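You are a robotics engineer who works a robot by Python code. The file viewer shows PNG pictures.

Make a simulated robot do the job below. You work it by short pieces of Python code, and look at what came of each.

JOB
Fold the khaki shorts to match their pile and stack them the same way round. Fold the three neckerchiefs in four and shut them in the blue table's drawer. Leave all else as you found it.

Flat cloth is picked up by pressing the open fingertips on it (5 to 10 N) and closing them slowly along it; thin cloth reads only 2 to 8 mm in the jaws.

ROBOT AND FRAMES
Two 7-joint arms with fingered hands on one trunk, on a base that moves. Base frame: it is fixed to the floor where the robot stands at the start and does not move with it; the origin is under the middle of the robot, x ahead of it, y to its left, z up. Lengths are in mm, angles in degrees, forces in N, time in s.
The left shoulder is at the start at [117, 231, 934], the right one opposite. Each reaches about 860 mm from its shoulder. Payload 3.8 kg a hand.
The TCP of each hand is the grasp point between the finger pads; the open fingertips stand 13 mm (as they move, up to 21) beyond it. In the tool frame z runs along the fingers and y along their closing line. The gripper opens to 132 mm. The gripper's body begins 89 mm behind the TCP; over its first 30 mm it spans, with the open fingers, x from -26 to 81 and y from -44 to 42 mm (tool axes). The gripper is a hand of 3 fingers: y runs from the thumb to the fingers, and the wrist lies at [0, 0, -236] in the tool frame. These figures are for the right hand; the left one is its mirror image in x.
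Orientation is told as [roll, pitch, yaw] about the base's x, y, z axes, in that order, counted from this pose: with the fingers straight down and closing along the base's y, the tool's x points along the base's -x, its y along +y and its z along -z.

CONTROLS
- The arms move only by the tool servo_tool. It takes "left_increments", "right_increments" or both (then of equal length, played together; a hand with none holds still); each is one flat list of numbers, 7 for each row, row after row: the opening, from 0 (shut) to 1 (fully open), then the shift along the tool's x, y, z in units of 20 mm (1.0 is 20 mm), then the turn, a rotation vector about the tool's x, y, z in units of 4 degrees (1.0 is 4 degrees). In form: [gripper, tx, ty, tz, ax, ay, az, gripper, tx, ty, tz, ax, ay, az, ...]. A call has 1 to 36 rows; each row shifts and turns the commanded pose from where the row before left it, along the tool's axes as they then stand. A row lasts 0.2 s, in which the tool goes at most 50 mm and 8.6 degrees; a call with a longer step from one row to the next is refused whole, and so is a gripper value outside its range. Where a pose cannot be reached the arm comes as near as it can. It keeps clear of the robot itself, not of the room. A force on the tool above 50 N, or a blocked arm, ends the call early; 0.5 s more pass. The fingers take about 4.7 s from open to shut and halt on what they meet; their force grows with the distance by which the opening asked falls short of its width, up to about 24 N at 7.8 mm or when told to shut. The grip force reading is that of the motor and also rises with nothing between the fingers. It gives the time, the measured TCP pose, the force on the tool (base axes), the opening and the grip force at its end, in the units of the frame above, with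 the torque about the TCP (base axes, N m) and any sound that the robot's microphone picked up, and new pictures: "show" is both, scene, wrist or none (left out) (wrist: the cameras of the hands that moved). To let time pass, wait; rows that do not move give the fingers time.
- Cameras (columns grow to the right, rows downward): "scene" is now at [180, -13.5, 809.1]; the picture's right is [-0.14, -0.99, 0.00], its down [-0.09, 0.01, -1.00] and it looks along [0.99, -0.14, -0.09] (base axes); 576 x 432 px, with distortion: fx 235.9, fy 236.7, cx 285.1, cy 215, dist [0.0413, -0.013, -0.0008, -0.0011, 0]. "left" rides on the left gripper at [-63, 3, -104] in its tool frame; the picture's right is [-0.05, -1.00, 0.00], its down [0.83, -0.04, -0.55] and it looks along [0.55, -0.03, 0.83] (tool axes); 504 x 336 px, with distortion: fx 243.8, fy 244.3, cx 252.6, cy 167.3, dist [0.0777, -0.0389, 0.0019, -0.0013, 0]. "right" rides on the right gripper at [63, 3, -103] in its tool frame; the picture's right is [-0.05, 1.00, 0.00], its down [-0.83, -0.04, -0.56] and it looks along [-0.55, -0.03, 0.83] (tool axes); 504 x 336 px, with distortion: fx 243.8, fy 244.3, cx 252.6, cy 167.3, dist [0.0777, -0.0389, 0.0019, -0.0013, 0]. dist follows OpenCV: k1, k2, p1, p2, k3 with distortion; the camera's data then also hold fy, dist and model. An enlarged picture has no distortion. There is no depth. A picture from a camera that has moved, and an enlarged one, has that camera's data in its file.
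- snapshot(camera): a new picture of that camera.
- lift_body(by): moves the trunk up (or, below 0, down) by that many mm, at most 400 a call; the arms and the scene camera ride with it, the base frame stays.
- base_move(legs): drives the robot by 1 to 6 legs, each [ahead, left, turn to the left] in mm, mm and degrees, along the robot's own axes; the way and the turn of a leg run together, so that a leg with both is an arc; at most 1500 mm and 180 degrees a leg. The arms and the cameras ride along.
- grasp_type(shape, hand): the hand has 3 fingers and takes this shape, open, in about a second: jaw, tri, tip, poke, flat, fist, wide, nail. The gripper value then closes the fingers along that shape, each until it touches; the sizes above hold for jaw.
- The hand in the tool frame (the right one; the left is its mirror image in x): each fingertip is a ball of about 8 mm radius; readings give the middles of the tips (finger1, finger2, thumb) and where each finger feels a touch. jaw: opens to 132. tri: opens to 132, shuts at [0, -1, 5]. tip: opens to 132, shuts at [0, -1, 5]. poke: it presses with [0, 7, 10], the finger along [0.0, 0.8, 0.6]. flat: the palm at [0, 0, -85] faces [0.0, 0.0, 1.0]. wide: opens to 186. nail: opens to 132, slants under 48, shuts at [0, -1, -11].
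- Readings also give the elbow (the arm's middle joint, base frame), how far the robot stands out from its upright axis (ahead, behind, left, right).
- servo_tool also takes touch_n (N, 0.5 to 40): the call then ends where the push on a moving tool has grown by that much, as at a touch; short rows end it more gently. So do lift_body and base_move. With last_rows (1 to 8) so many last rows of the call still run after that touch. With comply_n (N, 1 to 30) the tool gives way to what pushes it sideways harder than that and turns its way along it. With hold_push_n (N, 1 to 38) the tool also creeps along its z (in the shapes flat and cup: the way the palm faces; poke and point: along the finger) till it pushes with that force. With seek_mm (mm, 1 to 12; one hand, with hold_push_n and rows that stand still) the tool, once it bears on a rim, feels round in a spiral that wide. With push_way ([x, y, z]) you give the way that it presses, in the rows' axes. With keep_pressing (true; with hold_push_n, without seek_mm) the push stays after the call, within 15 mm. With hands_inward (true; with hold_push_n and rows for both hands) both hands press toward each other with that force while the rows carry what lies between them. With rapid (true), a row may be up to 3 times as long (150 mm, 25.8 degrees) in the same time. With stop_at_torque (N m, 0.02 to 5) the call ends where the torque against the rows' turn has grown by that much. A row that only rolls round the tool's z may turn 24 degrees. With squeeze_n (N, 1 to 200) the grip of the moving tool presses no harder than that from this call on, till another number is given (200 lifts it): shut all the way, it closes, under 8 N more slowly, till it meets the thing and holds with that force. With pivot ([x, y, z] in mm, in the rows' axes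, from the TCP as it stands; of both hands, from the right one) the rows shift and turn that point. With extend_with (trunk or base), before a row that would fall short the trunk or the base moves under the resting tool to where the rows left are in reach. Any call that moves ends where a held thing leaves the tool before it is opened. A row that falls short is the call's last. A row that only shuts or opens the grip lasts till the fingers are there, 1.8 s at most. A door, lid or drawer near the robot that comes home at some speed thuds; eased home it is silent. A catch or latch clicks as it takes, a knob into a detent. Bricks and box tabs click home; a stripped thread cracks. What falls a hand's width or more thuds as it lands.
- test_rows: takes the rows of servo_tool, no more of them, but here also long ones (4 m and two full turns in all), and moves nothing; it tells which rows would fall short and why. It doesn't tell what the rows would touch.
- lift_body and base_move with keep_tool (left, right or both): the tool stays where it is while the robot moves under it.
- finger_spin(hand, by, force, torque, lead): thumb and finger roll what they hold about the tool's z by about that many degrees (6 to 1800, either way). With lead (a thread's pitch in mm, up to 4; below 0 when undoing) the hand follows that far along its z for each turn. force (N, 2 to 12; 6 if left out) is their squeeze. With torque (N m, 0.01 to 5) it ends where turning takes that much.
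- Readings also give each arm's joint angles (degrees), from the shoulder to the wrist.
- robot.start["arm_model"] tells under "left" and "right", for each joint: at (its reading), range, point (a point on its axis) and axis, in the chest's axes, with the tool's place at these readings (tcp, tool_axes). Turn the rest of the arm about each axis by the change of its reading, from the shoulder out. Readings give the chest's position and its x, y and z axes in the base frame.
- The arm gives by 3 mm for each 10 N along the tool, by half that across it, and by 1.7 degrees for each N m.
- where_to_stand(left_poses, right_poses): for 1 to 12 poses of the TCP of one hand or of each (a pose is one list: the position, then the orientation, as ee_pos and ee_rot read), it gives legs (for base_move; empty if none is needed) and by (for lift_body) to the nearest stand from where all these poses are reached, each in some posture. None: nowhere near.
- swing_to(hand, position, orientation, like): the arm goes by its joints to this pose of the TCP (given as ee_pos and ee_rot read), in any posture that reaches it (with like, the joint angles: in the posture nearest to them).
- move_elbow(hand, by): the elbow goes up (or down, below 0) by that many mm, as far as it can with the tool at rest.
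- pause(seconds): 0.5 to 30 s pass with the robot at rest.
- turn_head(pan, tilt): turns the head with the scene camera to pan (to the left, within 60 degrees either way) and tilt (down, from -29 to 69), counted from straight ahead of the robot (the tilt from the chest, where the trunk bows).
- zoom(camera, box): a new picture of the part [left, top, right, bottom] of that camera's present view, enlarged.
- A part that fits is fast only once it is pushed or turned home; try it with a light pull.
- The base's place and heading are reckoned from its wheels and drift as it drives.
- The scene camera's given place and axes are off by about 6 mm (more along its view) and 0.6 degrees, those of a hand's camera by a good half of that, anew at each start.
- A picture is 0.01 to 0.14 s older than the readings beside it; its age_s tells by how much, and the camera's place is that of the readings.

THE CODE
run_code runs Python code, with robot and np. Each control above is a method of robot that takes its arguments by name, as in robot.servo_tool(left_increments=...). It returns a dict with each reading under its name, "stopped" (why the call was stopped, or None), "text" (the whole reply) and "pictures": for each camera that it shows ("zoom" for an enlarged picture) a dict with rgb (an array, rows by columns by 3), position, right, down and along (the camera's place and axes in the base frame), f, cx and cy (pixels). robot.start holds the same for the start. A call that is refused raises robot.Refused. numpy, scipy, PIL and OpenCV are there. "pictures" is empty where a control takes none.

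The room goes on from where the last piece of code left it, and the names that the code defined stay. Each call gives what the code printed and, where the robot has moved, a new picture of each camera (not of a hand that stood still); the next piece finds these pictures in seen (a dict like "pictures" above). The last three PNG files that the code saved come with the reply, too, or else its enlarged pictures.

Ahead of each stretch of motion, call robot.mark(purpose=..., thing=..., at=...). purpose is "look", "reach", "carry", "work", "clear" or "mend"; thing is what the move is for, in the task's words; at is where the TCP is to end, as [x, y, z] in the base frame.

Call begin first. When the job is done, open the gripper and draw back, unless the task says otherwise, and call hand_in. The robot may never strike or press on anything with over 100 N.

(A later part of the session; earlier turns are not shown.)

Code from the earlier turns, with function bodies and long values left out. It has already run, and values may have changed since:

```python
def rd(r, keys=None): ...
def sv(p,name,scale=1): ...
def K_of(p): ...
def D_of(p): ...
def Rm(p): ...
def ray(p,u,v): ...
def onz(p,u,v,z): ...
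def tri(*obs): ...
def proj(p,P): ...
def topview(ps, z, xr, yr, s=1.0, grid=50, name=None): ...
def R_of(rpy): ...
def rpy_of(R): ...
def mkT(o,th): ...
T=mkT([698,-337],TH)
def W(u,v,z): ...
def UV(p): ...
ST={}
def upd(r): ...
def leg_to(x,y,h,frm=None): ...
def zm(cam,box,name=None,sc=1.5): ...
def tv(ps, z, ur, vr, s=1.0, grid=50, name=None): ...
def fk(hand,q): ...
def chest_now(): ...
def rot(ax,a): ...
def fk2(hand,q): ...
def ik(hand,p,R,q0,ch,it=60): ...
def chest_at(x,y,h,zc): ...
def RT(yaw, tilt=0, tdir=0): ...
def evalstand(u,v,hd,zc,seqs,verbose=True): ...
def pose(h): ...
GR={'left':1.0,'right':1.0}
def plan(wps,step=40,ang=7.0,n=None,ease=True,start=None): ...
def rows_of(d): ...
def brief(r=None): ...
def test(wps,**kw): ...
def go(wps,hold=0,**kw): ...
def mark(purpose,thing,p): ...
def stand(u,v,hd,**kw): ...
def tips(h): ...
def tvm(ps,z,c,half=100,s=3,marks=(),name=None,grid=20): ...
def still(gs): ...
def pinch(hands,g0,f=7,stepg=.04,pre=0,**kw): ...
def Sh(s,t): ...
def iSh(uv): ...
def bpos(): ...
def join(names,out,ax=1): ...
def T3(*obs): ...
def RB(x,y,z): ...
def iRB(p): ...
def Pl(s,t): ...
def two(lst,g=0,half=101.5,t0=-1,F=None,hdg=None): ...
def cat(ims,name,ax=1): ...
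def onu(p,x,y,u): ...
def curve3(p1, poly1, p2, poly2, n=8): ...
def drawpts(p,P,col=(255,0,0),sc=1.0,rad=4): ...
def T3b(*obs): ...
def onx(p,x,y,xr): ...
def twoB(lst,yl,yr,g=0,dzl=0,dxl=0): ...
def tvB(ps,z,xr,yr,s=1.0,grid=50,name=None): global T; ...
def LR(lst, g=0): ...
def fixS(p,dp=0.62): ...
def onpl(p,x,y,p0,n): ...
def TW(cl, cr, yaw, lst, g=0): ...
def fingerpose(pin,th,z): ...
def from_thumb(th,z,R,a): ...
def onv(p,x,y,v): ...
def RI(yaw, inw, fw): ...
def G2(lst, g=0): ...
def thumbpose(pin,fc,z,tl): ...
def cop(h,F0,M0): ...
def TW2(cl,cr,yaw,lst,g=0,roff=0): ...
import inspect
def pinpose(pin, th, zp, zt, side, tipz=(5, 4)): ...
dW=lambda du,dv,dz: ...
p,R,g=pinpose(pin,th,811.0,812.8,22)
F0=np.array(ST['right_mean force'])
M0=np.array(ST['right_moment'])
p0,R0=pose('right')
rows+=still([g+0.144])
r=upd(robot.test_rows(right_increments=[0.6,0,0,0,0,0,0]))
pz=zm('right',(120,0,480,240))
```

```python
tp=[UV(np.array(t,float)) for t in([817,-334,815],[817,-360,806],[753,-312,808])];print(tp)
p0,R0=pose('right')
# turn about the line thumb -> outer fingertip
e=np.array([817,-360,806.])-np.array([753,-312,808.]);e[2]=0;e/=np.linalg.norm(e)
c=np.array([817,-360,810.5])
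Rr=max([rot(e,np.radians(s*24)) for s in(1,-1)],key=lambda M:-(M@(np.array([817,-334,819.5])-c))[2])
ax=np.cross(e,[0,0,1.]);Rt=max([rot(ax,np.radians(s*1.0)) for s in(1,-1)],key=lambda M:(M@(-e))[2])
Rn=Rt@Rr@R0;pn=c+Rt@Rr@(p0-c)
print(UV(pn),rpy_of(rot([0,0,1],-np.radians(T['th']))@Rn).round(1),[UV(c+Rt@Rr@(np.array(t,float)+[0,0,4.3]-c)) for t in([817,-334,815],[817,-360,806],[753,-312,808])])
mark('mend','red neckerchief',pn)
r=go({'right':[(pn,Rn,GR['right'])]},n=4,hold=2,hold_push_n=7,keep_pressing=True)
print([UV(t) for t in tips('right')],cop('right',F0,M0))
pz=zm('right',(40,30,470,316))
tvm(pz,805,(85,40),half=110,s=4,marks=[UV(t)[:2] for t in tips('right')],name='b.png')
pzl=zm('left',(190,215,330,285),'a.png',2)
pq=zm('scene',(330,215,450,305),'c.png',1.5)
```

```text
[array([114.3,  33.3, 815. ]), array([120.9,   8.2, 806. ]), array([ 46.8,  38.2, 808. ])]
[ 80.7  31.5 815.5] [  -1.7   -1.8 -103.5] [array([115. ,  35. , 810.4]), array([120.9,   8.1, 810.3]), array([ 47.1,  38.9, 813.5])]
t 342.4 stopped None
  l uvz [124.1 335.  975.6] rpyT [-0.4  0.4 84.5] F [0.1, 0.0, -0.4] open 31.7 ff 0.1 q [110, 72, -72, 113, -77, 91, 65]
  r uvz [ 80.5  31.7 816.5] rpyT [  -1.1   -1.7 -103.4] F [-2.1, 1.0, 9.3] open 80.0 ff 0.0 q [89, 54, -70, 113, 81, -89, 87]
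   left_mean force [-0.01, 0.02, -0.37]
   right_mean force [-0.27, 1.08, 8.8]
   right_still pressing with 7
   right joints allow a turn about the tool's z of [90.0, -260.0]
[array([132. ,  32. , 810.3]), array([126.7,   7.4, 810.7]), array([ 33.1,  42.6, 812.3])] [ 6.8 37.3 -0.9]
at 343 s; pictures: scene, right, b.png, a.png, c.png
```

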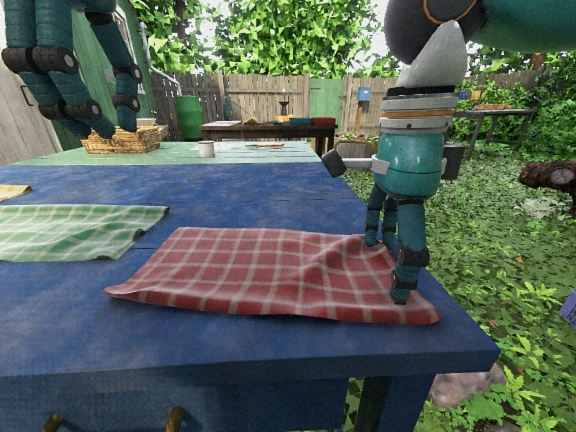

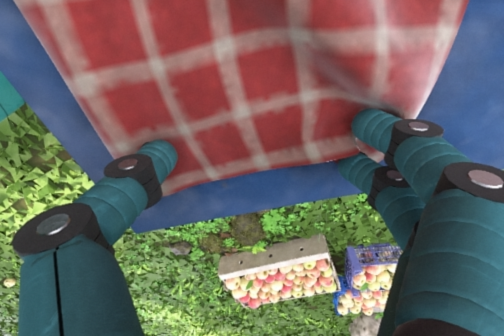

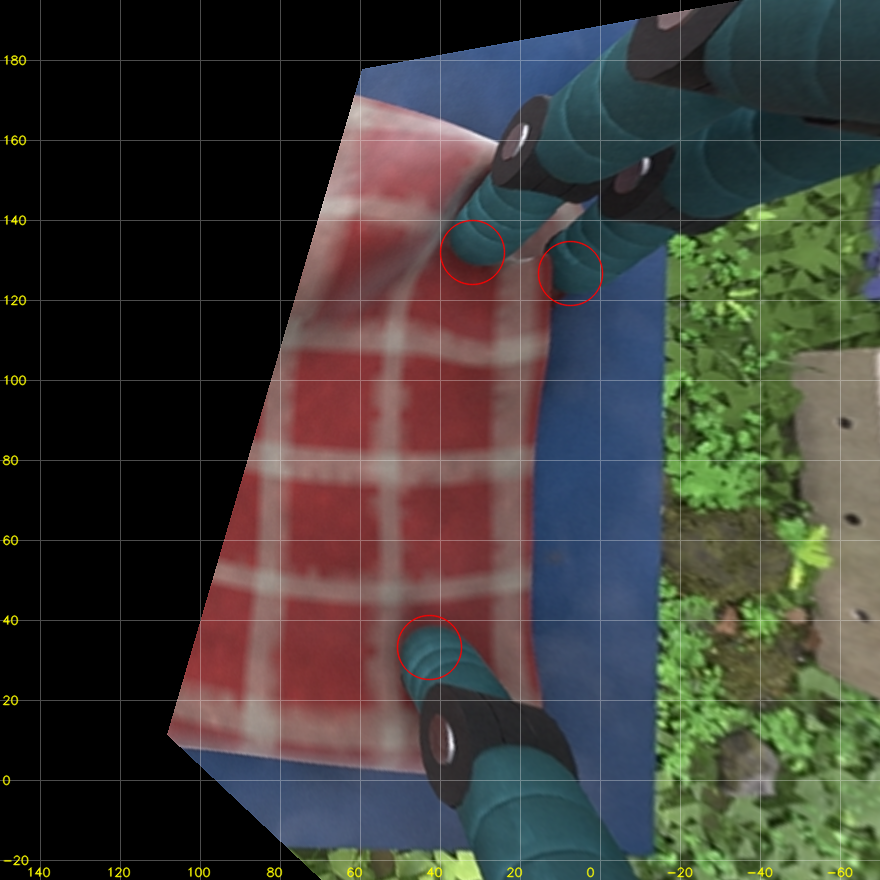

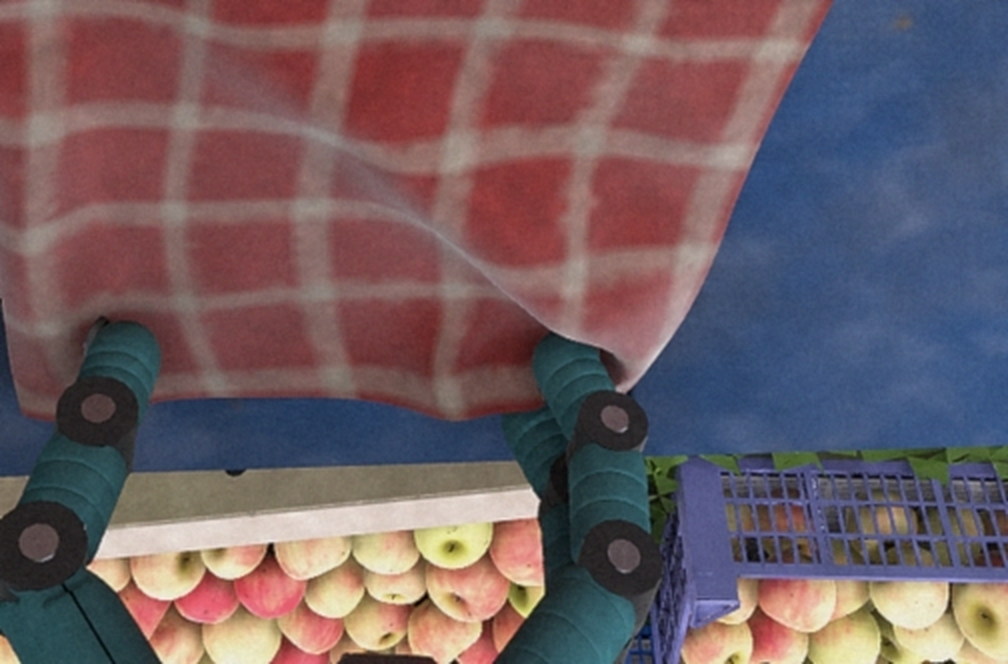

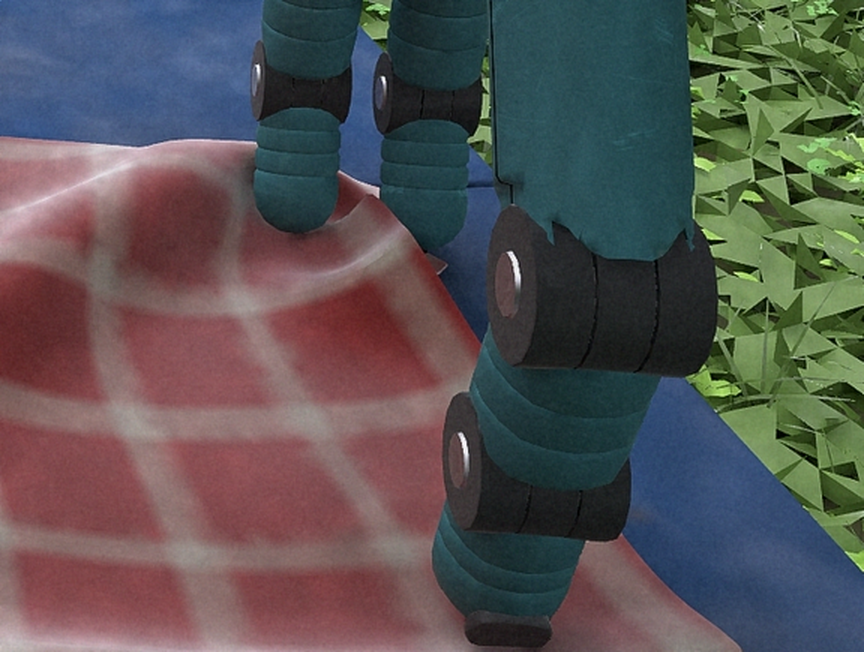

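```python
p0,R0=pose('right')
pn=p0+dW(15,10,95)
mark('clear','red neckerchief',pn)
r=go({'right':[(p0+[0,0,25],R0,0.63),(pn,RT(-100,12,90),0.63)]},n=5,hold=1)
pz=robot.snapshot(camera='right')['pictures']['right']
pz=zm('right',(40,0,470,286))
tvm(pz,805,(95,60),half=130,s=3.4,name='b.png')
pzl=zm('left',(150,130,370,277),'a.png',2)
pq=zm('scene',(70,180,470,360),'c.png',2)
```

```text
t 345.0 stopped None
  l uvz [125.  335.  975.2] rpyT [-0.4  0.4 84.5] F [0.1, 0.1, -0.2] open 31.7 ff 0.0 q [110, 72, -72, 113, -77, 91, 65]
  r uvz [ 96.8  40.1 907.6] rpyT [  -2.9   11.7 -100.4] F [-0.6, 0.1, -0.1] open 82.2 ff 0.1 q [91, 62, -58, 113, 94, -86, 77]
   right joints allow a turn about the tool's z of [90.0, -250.0]
at 345 s; pictures: scene, right, b.png, a.png, c.png
```

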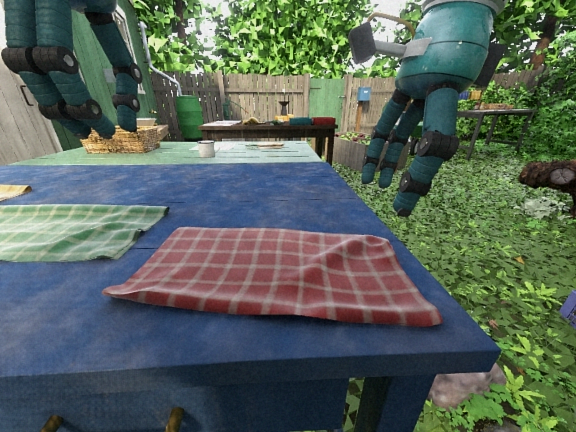

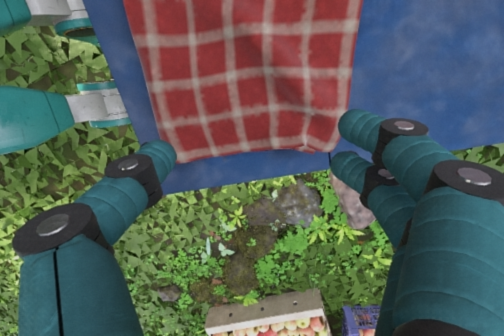

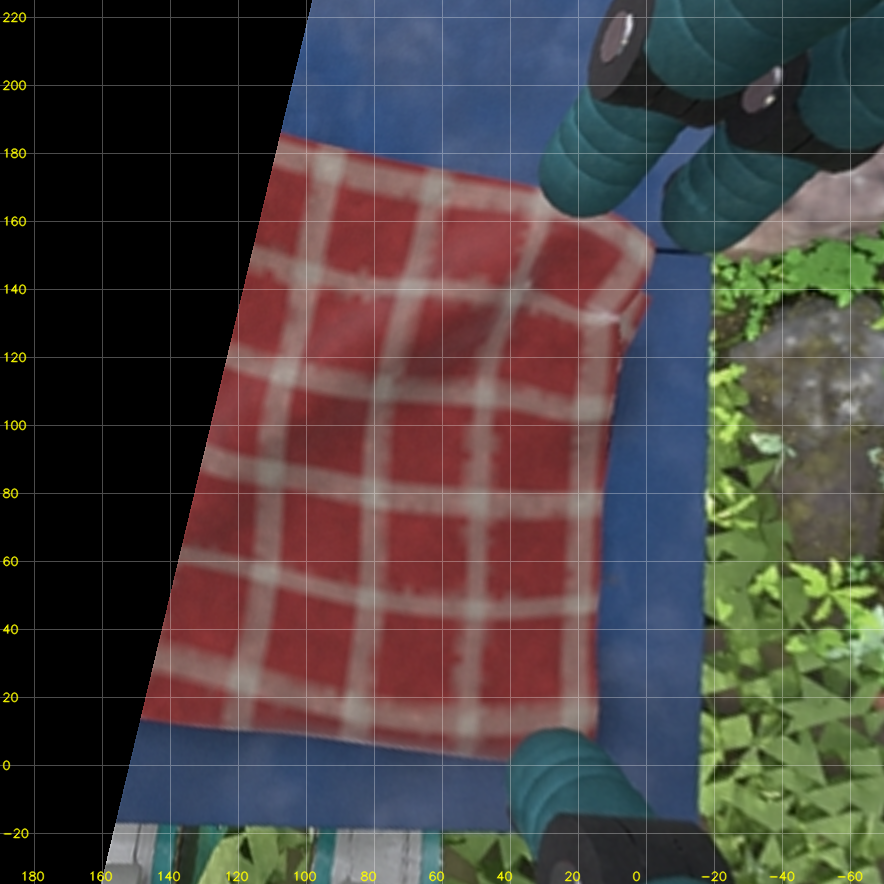

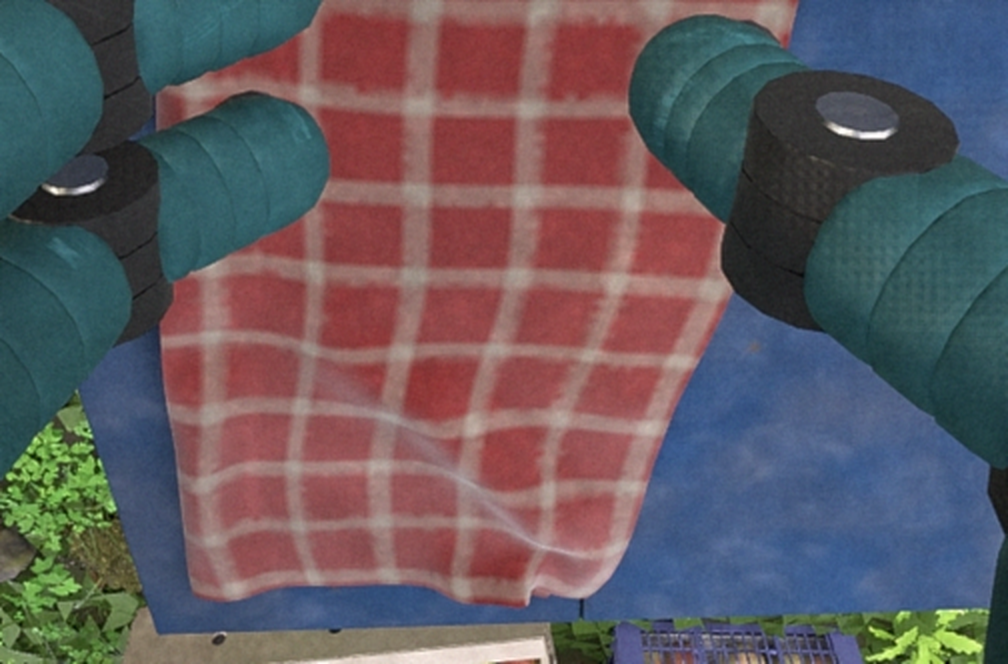

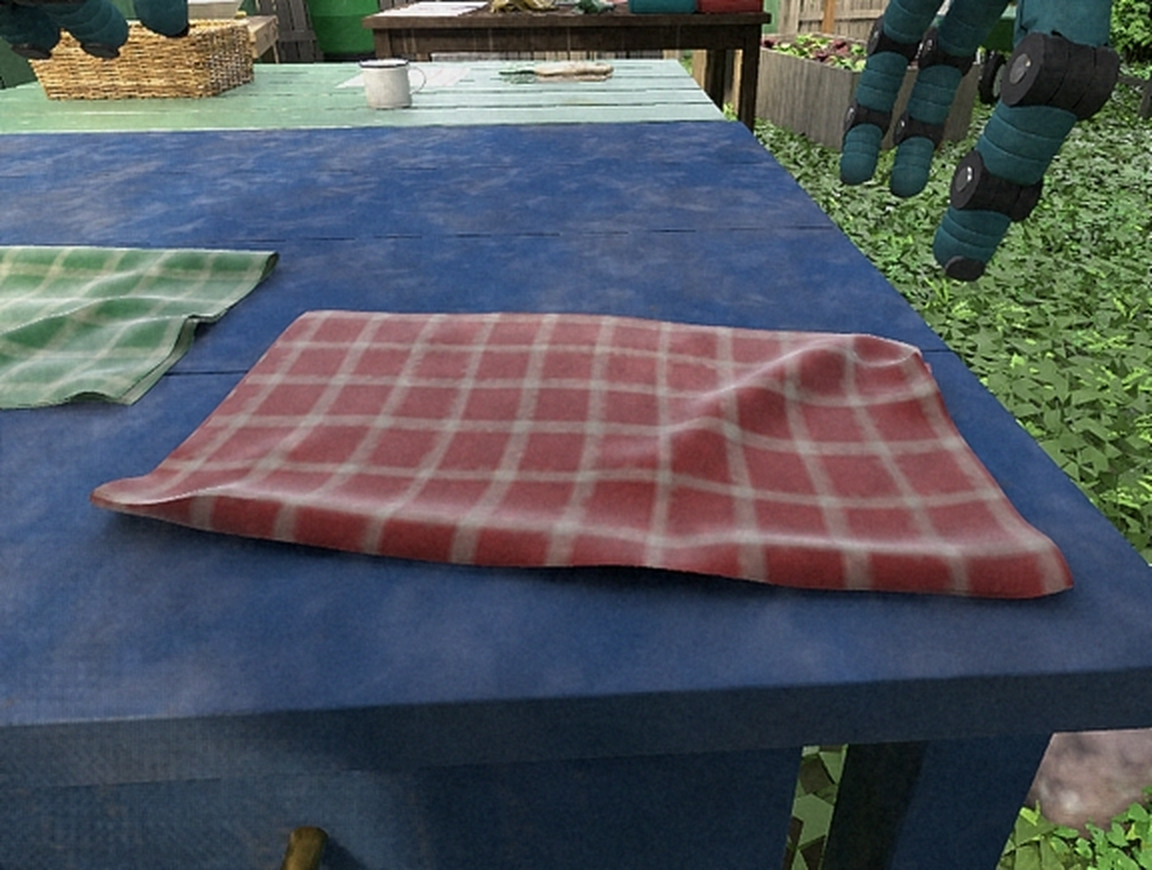

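```python
print(bpos(),UV(ST['chest position']),UV(seen['scene']['position']),ST['chest axes'])
for j in robot.start['arm_model']['left']['joints'] if 'joints' in robot.start['arm_model']['left'] else []: print(j)
print(robot.start['arm_model']['left'])
pH0=zm('scene',(20,370,220,432),'a.png',2)
for st in [(-640,200,-5),(-680,230,-10),(-600,80,-5)]:
    print(st)
    evalstand(*st,1117,{'left':[(W(-120,310,780),RT(90,55,0)),(W(-50,310,720),RT(90,55,0)),(W(-180,310,720),RT(90,45,0)),(W(-320,310,720),RT(90,30,0))]})
print('red')
for st in [(-480,280,-20),(-490,250,-15),(-480,330,-30)]:
    print(st)
    evalstand(*st,1117,{'left':[(W(150,178,900),RT(40)),(W(150,178,816),RT(-5)),(W(150,178,1020),RT(-5))],'right':[(W(45,185,900),RT(-50)),(W(45,185,816),RT(-5)),(W(45,185,1020),RT(-5))]})
```

```text
[-342.   183.    -4.2] [-314.7  183.2 1117.5] [-144.4  170.   982.2] [[0.8777, -0.3064, -0.3684], [0.3295, 0.9441, 0.0], [0.3479, -0.1214, 0.9297]]
{'at': [154.63, 82.35, -78.08, 120.31, -54.15, 101.51, -14.16], 'range': [[-66.0, 170.0], [-23.0, 147.0], [-147.0, 147.0], [2.0, 144.0], [-164.0, 164.0], [-115.0, 115.0], [-172.0, 172.0]], 'point': [[20.0, 173.9, 0.0], [28.7, 231.4, 37.1], [46.1, 304.4, 98.1], [92.5, 455.4, 262.0], [107.3, 374.7, 318.7], [122.8, 183.0, 381.7], [156.1, 182.9, 338.0]], 'axis': [[0.0, -0.9553, -0.2955], [-0.9036, -0.1266, 0.4093], [-0.1799, -0.7548, -0.6308], [0.9644, -0.009, -0.2644], [-0.0766, 0.9472, -0.3115], [0.7701, 0.2547, 0.5849], [-0.6053, 0.0021, 0.796]], 'slides': [False, False, False, False, False, False, False], 'tcp': [265.8, 182.5, 193.6], 'tool_axes': [[-0.7959, -0.0104, -0.6053], [-0.007, 1.0, -0.008], [0.6053, -0.0021, -0.796]]}
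(-640, 200, -5)
  l rel [508. 155. 780.] ext 337 err 0.1 0.0 [ 123.   32. -143.  126. -162.   80.  161.] elb [-226.  413. 1182.]
  l rel [578. 161. 720.] ext 424 err 2.5 1.4 [ 117.   28. -145.  105. -162.   67.  159.] elb [-222.  402. 1139.]
  l rel [449. 150. 720.] ext 334 err 0.0 0.0 [ 117.   28. -143.  126. -160.   77.  163.] elb [-222.  400. 1144.]
  l rel [309. 137. 720.] ext 258 err 0.7 0.1 [ 115.   22. -138.  142. -153.   82.  170.] elb [-225.  373. 1125.]
(-680, 230, -10)
  l rel [538. 176. 780.] ext 358 err 0.0 0.0 [ 115.   43. -132.  121. -162.   80.  147.] elb [-244.  474. 1155.]
  l rel [607. 188. 720.] ext 444 err 0.0 0.0 [ 114.   33. -142.  100. -162.   64.  155.] elb [-242.  425. 1132.]
  l rel [479. 166. 720.] ext 354 err 0.0 0.0 [ 116.   33. -140.  122. -157.   74.  159.] elb [-243.  421. 1145.]
  l rel [341. 141. 720.] ext 277 err 0.0 0.0 [ 114.   30. -134.  138. -150.   79.  164.] elb [-244.  405. 1132.]
(-600, 80, -5)
  l rel [458. 271. 780.] ext 289 err 14.0 6.6 [  11.  -21.   26.  135. -162.   65.  -32.] elb [-577.  215.  805.]
  l rel [528. 277. 720.] ext 377 err 11.6 6.3 [  23.  -21.   34.  115. -162.   54.  -40.] elb [-520.  207.  804.]
  l rel [398. 266. 720.] ext 289 err 14.9 7.0 [   0.  -21.   23.  135. -162.   66.  -31.] elb [-626.  221.  816.]
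  l rel [259. 254. 720.] ext 214 err 42.6 7.6 [ -22.  -21.   13.  142. -162.   68.  -29.] elb [-721.  222.  865.]
red
(-480, 280, -20)
  l rel [627. 120. 900.] ext 564 err 0.1 0.0 [108.  41. -76.  61. -87.  89.  14.] elb [  -8.  432. 1140.]
  l rel [627. 120. 816.] ext 569 err 0.0 0.0 [101.  38. -78.  59. -90.  82. -32.] elb [ -10.  427. 1095.]
  l rel [ 627.  120. 1020.] ext 578 err 0.2 0.0 [119.  41. -73.  55. -83. 100. -34.] elb [ -18.  419. 1199.]
  r rel [526.  90. 900.] ext 556 err 0.0 0.0 [110.  18. -69.  65.  86. -94.   9.] elb [-171.  -22. 1119.]
  r rel [526.  90. 816.] ext 561 err 0.0 0.0 [104.  16. -74.  63.  82. -86. -37.] elb [-174.  -18. 1077.]
  r rel [ 526.   90. 1020.] ext 569 err 0.1 0.0 [ 122.   19.  -65.   59.   93. -103.  -38.] elb [-174.   -7. 1188.]
(-490, 250, -15)
  l rel [637.  96. 900.] ext 579 err 0.2 0.0 [110.  36. -76.  55. -87.  89.   7.] elb [ -36.  412. 1138.]
  l rel [637.  96. 816.] ext 583 err 0.1 0.0 [103.  33. -78.  52. -90.  82. -39.] elb [ -38.  407. 1094.]
  l rel [ 637.   96. 1020.] ext 592 err 0.0 0.0 [120.  35. -74.  47. -83. 101. -41.] elb [ -46.  396. 1199.]
  r rel [534.  76. 900.] ext 554 err 0.0 0.0 [110.  20. -69.  65.  86. -94.  13.] elb [-157.  -35. 1119.]
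  r rel [534.  76. 816.] ext 559 err 0.0 0.0 [104.  18. -74.  63.  82. -86. -33.] elb [-160.  -31. 1077.]
  r rel [ 534.   76. 1020.] ext 567 err 0.1 0.0 [ 121.   21.  -65.   60.   93. -103.  -34.] elb [-160.  -21. 1188.]
(-480, 330, -30)
  l rel [622. 183. 900.] ext 549 err 0.0 0.0 [106.  50. -76.  67. -86.  89.  20.] elb [  22.  448. 1142.]
  l rel [622. 183. 816.] ext 554 err 0.0 0.0 [ 99.  47. -78.  65. -90.  81. -25.] elb [  21.  444. 1099.]
  l rel [ 622.  183. 1020.] ext 563 err 0.1 0.0 [117.  50. -73.  61. -82. 100. -27.] elb [  13.  438. 1198.]
  r rel [527. 137. 900.] ext 585 err 0.0 0.0 [114.   9. -70.  51.  86. -93.  -4.] elb [-213.   34. 1124.]
  r rel [527. 137. 816.] ext 590 err 0.1 0.0 [107.   6. -74.  48.  83. -85. -50.] elb [-216.   41. 1080.]
  r rel [ 527.  137. 1020.] ext 598 err 0.0 0.0 [ 126.    9.  -65.   44.   92. -102.  -53.] elb [-216.   54. 1193.]
at 345 s; pictures: a.png
```

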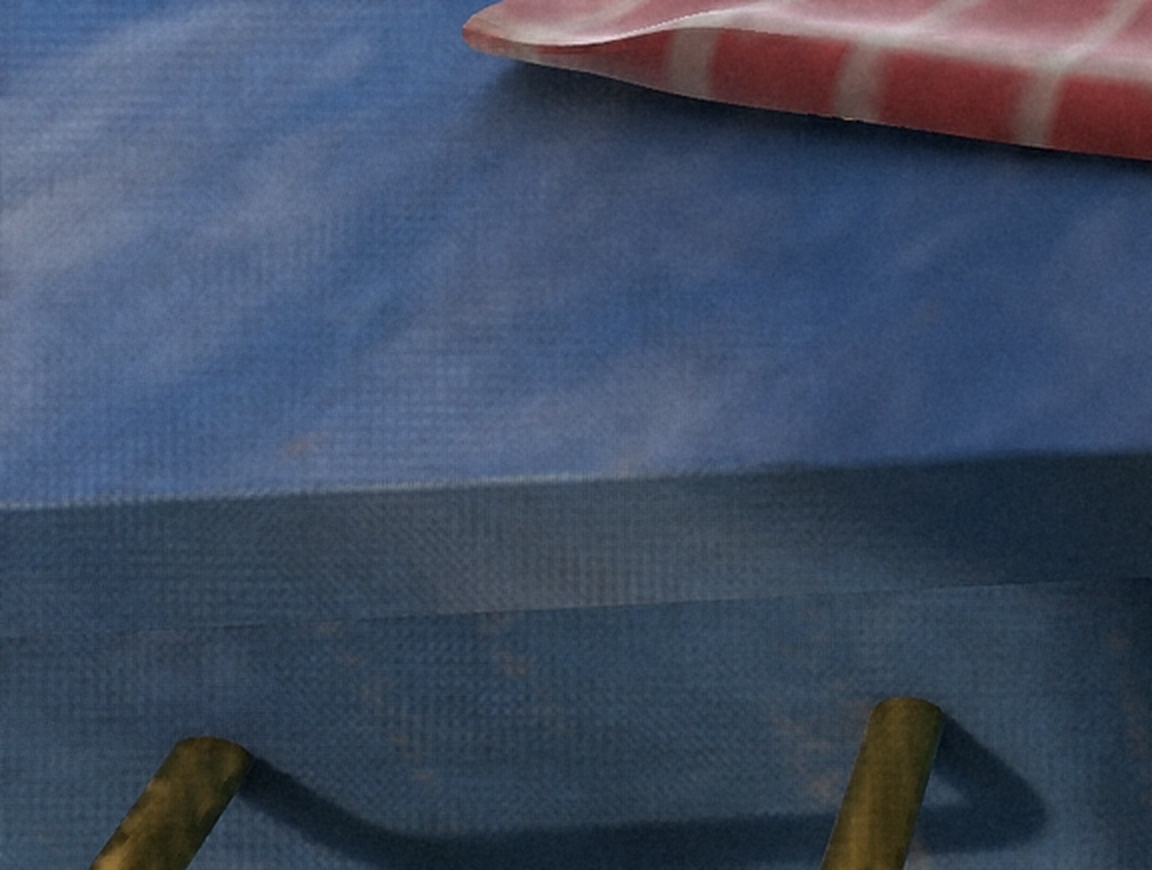

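```python
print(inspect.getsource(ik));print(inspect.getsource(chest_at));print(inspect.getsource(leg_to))
def seqH(psi,t0,t1,p0):
    return [p0,(W(-130,310,830),RT(psi,t0*.7,0)),(W(-100,310,765),RT(psi,t0,0)),(W(-50,310,720),RT(psi,t0,0)),(W(-180,310,720),RT(psi,(t0+t1)/2,0)),(W(-320,310,720),RT(psi,t1,0))]
for st in [(-640,400,-15),(-600,480,-20),(-680,330,-15)]:
    for t0,t1 in[(45,25),(60,50)]:
        print('R',st,t0)
        evalstand(*st,1117,{'right':seqH(-90,t0,t1,(W(-170,250,900),RT(-100,10,0)))})
for st in [(-640,200,-10),(-660,250,-20),(-620,120,-10)]:
    for t0,t1 in[(35,10),(40,25)]:
        print('L',st,t0)
        evalstand(*st,1117,{'left':seqH(90,t0,t1,(W(-170,330,950),RT(85,0,0)))})
```

```text
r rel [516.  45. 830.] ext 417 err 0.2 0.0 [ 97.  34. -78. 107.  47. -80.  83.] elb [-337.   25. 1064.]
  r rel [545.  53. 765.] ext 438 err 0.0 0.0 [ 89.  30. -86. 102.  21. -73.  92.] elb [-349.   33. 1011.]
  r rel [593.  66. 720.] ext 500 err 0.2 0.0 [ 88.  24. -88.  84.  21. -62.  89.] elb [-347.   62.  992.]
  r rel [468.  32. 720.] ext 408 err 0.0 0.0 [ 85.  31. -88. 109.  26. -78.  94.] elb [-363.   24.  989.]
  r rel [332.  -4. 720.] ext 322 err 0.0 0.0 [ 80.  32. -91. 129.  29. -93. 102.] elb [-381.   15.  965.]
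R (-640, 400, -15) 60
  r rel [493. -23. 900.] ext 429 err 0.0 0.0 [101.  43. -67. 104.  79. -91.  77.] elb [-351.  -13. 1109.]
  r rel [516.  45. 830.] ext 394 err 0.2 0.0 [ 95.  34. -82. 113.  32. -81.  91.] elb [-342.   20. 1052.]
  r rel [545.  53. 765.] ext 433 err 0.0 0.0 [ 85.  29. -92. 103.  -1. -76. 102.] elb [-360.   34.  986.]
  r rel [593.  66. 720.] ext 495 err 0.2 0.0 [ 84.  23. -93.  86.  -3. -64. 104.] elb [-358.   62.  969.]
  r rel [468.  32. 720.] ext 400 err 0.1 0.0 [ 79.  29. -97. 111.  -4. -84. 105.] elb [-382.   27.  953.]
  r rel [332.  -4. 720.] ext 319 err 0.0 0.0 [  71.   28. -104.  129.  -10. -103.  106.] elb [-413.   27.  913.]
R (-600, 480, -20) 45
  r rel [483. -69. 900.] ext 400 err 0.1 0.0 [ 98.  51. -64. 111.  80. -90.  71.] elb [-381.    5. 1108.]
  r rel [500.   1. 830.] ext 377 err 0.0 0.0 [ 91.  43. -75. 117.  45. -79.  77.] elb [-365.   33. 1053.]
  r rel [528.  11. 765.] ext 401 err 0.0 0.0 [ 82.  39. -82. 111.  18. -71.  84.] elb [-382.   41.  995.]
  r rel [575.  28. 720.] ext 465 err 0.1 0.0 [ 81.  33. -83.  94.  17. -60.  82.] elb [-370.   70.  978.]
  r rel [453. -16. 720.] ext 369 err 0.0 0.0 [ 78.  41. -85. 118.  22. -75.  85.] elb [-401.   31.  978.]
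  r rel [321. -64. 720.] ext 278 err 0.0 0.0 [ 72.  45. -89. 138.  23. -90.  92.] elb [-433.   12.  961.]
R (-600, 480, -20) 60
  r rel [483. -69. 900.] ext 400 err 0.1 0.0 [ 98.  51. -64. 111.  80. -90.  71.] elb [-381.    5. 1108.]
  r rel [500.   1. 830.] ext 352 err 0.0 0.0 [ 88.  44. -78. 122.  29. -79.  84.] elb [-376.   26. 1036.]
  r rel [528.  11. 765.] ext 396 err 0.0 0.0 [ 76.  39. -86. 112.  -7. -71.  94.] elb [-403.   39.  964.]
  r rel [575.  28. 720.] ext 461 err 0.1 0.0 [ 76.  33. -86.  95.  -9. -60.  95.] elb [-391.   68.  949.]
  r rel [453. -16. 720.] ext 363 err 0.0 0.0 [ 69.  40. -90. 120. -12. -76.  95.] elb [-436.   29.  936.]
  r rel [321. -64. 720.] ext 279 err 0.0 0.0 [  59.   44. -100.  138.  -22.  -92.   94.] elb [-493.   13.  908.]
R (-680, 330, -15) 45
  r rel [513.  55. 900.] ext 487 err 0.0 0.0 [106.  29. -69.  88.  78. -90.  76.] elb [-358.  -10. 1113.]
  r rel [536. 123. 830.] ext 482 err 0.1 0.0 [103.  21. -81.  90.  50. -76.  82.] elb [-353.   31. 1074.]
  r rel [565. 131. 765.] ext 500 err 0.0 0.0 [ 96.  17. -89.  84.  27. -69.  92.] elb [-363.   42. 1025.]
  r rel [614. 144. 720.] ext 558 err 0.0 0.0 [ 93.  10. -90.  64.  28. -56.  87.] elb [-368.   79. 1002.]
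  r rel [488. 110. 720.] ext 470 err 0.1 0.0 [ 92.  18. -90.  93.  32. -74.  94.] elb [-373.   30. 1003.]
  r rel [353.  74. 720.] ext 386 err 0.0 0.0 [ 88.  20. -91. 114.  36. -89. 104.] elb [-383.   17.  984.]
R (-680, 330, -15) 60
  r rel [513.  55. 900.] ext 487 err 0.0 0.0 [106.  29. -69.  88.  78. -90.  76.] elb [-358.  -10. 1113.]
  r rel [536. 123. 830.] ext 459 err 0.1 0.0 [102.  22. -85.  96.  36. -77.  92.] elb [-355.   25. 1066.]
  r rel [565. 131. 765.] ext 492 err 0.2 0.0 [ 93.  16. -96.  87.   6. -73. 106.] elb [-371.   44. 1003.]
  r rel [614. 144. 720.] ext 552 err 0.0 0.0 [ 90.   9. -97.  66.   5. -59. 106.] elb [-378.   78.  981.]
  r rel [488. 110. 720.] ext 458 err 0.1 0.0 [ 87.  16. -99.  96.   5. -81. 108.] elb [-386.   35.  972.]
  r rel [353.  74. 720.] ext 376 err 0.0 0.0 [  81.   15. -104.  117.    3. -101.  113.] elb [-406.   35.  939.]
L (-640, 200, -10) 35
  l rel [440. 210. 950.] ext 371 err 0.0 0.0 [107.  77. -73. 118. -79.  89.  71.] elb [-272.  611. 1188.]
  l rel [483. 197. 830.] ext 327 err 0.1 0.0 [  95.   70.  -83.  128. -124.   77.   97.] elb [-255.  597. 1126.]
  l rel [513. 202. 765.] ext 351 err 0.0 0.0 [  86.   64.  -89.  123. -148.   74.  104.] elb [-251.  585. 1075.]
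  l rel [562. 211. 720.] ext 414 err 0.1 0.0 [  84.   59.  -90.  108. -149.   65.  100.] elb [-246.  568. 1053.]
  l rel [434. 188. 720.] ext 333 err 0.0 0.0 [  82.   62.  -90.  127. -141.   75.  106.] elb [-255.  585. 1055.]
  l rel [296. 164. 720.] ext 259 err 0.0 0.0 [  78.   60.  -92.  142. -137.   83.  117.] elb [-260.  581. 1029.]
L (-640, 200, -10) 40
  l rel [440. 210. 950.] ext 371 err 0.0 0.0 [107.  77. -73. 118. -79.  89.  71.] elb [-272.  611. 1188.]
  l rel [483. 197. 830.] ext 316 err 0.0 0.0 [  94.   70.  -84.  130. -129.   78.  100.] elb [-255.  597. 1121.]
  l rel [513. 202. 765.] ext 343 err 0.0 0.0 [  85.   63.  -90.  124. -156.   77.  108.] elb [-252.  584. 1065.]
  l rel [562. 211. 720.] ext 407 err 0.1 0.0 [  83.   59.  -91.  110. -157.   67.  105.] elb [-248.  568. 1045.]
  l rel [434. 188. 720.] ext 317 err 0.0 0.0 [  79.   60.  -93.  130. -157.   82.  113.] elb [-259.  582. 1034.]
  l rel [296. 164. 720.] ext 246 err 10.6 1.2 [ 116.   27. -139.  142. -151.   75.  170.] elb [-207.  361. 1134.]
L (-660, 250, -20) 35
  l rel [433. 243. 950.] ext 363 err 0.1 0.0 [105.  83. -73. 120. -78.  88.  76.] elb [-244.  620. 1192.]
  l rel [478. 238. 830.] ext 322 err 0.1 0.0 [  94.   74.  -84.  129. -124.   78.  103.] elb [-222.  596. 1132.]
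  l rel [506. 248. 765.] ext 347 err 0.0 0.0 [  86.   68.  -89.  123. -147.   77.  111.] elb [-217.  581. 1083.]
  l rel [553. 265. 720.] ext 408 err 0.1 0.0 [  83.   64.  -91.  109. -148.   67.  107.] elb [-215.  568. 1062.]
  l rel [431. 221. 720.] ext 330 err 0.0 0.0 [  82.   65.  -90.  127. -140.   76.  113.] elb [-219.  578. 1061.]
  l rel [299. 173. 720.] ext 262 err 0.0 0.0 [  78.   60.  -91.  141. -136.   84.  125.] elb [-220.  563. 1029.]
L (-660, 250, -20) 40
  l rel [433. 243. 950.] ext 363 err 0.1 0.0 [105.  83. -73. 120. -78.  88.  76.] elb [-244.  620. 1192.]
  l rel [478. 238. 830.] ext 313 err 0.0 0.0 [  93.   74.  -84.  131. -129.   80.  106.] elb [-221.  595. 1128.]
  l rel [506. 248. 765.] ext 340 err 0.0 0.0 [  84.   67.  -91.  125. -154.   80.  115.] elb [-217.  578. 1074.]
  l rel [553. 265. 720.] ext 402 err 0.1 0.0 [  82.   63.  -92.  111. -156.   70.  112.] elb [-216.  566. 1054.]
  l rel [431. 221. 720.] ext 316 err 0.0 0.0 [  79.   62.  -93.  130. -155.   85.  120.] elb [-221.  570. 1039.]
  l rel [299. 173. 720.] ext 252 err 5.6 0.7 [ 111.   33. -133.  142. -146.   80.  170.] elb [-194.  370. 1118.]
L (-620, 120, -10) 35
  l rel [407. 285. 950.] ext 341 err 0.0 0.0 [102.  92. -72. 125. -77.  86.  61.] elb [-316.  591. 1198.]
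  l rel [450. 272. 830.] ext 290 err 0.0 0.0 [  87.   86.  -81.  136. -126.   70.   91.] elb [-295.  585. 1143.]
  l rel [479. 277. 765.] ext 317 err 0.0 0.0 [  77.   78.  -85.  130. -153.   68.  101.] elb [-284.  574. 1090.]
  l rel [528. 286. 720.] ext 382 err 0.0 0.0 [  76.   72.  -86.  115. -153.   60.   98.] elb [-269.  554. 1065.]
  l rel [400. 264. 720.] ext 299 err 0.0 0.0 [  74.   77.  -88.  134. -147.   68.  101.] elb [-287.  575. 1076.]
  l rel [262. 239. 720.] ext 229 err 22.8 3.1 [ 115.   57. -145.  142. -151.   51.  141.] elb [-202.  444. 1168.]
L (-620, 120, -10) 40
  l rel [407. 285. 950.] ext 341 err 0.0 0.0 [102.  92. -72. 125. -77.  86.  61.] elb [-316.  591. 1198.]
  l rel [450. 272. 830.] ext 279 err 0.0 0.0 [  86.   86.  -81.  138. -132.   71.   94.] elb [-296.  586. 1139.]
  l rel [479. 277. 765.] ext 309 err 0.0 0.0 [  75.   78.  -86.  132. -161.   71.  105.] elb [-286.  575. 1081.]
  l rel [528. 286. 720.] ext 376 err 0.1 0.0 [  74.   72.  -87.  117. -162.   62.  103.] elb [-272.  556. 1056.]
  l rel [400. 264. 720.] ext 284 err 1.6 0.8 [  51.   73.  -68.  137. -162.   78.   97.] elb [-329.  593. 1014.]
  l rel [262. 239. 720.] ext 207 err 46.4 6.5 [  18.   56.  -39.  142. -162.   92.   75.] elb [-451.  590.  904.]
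at 345 s; pictures: none, as the robot has not moved
```

```python
S1=(-685,420,-13)
evalstand(*S1,1117,{'right':seqH(-90,45,30,(W(-220,220,900),RT(-100,10,0)))})
print(UV([0,0]))
mark('reach',"blue table's drawer",W(-45,310,720))
r=stand(*S1)
brief(r)
ps=fixS(r['pictures']['scene'])
pH1=fixS(zm('scene',(150,150,450,375),'a.png',2))
```

```text
r rel [498. -90. 900.] ext 407 err 0.1 0.0 [ 97.  53. -64. 109.  80. -90.  74.] elb [-417.  -34. 1110.]
  r rel [566.  18. 830.] ext 444 err 0.0 0.0 [ 95.  36. -75. 100.  48. -77.  76.] elb [-378.   39. 1059.]
  r rel [595.  24. 765.] ext 463 err 0.0 0.0 [ 87.  33. -81.  95.  23. -67.  85.] elb [-390.   48. 1006.]
  r rel [643.  36. 720.] ext 525 err 0.0 0.0 [ 86.  26. -83.  76.  23. -56.  81.] elb [-385.   84.  988.]
  r rel [517.   6. 720.] ext 426 err 0.1 0.0 [ 82.  34. -84. 105.  24. -73.  88.] elb [-408.   33.  982.]
  r rel [380. -25. 720.] ext 330 err 0.0 0.0 [ 76.  37. -87. 127.  23. -90.  97.] elb [-433.   13.  961.]
[-760.9  147.5]
base [-681.4  421.3] -13.1 None
t 347.6 stopped None
  l uvz [-195.6  500.   974.6] rpyT [-0.3  0.4 75.7] F [0.0, 0.2, -0.2] open 31.7 ff 0.0 q [110, 72, -72, 113, -77, 91, 65]
  r uvz [-268.8  213.2  906.2] rpyT [  -3.    11.7 -109.2] F [-0.2, 0.3, 0.3] open 82.2 ff 0.0 q [91, 62, -58, 113, 94, -86, 77]
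at 348 s; pictures: scene, right, left, a.png
```

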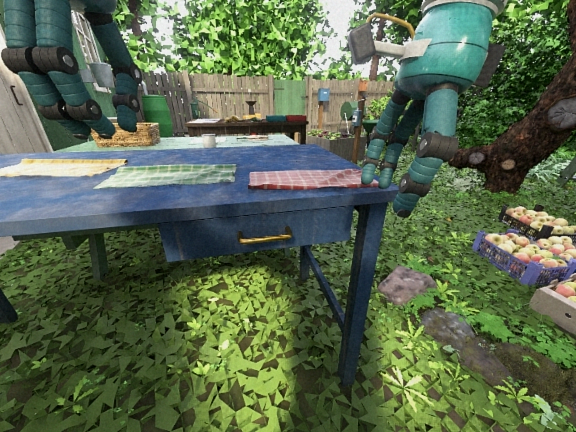

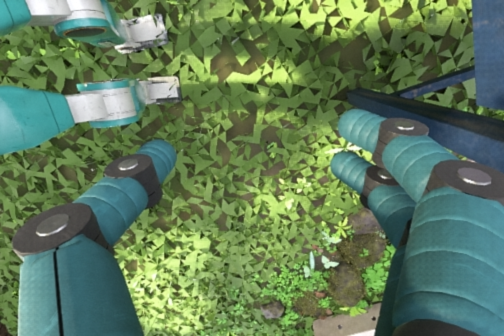

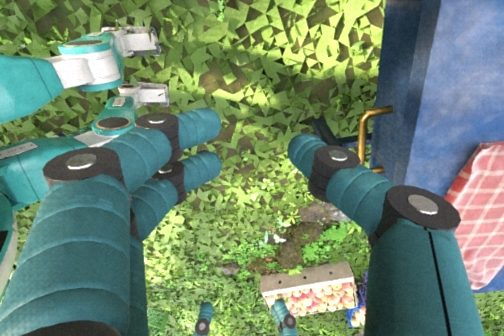

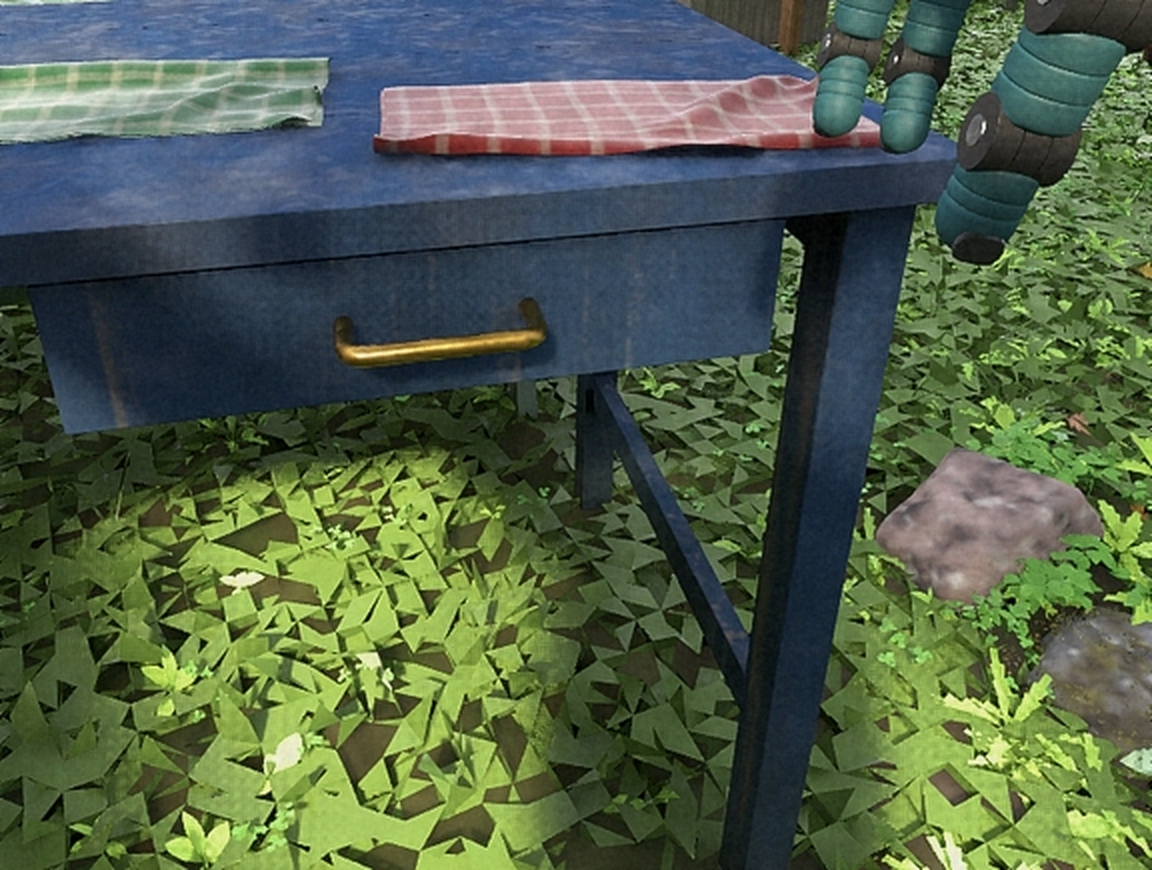

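```python
pHl=zm('left',(320,80,470,200),'b.png',2)
print(pH1['rgb'].shape,pHl['rgb'].shape)
```

```text
(435, 576, 3) (332, 504, 3)
at 348 s; pictures: b.png
```

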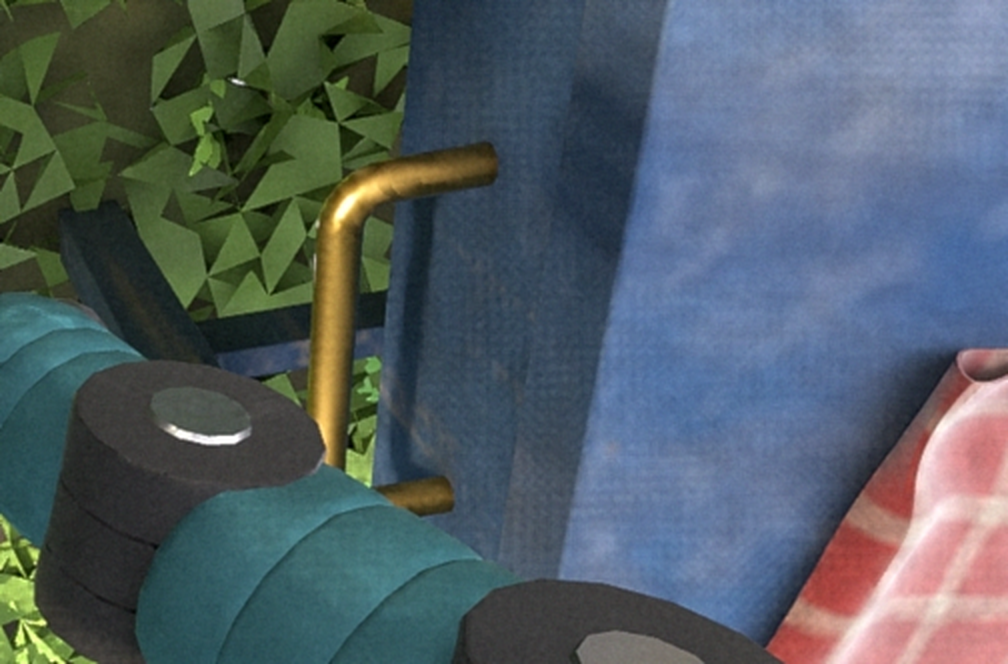

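```python
A_=T3((pH1,343/2,324/2),(pHl,492/2,162/2));B_=T3((pH1,528/2,305/2),(pHl,448/2,495/2));print(A_,B_)
print('bend',T3((pH1,347/2,354/2),(pHl,352/2,196/2)))
zb=A_[0][2]
print('bar by left',UV(onz(pHl,338/2,260/2,zb)),UV(onz(pHl,327/2,420/2,zb)))
print('bar by scene',UV(onz(pH1,380/2,355/2,zb)),UV(onz(pH1,510/2,341/2,zb)))
print('red corner',T3((pH1,375/2,141/2),(pHl,960/2,358/2)))
uf=(A_[0][0]+B_[0][0])/2
for q in[(27,286),(64,433),(784,220),(770,354)]: print(onu(pH1,q[0]/2,q[1]/2,uf))
print('edge left cam',UV(onz(pHl,662/2,5/2,803)),UV(onz(pHl,560/2,570/2,803)))
print('edge scene',UV(onz(pH1,5/2,237/2,803)),UV(onz(pH1,900/2,163/2,803)))
```

```text
(array([  4.8, 375.3, 713.1]), [7.2, 7.2]) (array([  2.2, 260.8, 713.9]), [5.9, 5.9])
bend (array([-34.9, 374.7, 715.8]), [6.5, 6.5])
bar by left [-39.9 360.7 713.1] [-40.5 305.1 713.1]
bar by scene [-28.1 351.  713.1] [-29.5 275.5 713.1]
red corner (array([ 75.6, 344.4, 801. ]), [8.6, 8.6])
[  3.5 533.3 762.5]
[  3.5 533.  667.5]
[  3.5  88.4 758.7]
[  3.5  85.9 659.4]
edge left cam [-14.9 454.1 803. ] [-15.  310.3 803. ]
edge scene [-25.8 528.4 803. ] [-27.6  34.3 803. ]
at 348 s; pictures: none, as the robot has not moved
```

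```python
pl=robot.snapshot(camera='left')['pictures']['left'];pr=robot.snapshot(camera='right')['pictures']['right']
P=[RB(x,y,z) for x in(100,130,160) for y in(-150,-100,-50,0,50,100,150) for z in(660,)]
a=drawpts(pl,P,sc=2);b=drawpts(pr,P,sc=2)
sv(np.array(a),'a.png');sv(np.array(b),'b.png')
for nm,pp,q in[('l',pl,(160,40)),('l',pl,(170,95)),('r',pr,(180,90)),('r',pr,(168,30))]: print(nm,iRB(onz(pp,*q,20)))
bar=W(-40,318,718)
def HP(tilt,back=0,du=0,yaw=-91): 
    R=RT(yaw,tilt,yaw+90);return bar+dW(du,0,0)+R[:,2]*(6-back),R
test({'right':[(W(-190,280,830),RT(-98,40,0),.3),(*HP(65,55),.3),(*HP(65),.3),(*HP(60,0,-120),0),(*HP(42,0,-295),0)]})
```

```text
l [111.2 108.   20. ]
l [ 113.3 -100.    20. ]
r [ 102.3 -103.    20. ]
r [114.9 101.5  20. ]
20 rows: every row is in reach
right fingertips at the last pose, as now bent (base frame): [[500.0, 56.0, 744.0], [494.0, 33.0, 742.0], [427.0, 64.0, 678.0]]
at 348 s; pictures: scene, a.png, b.png
```

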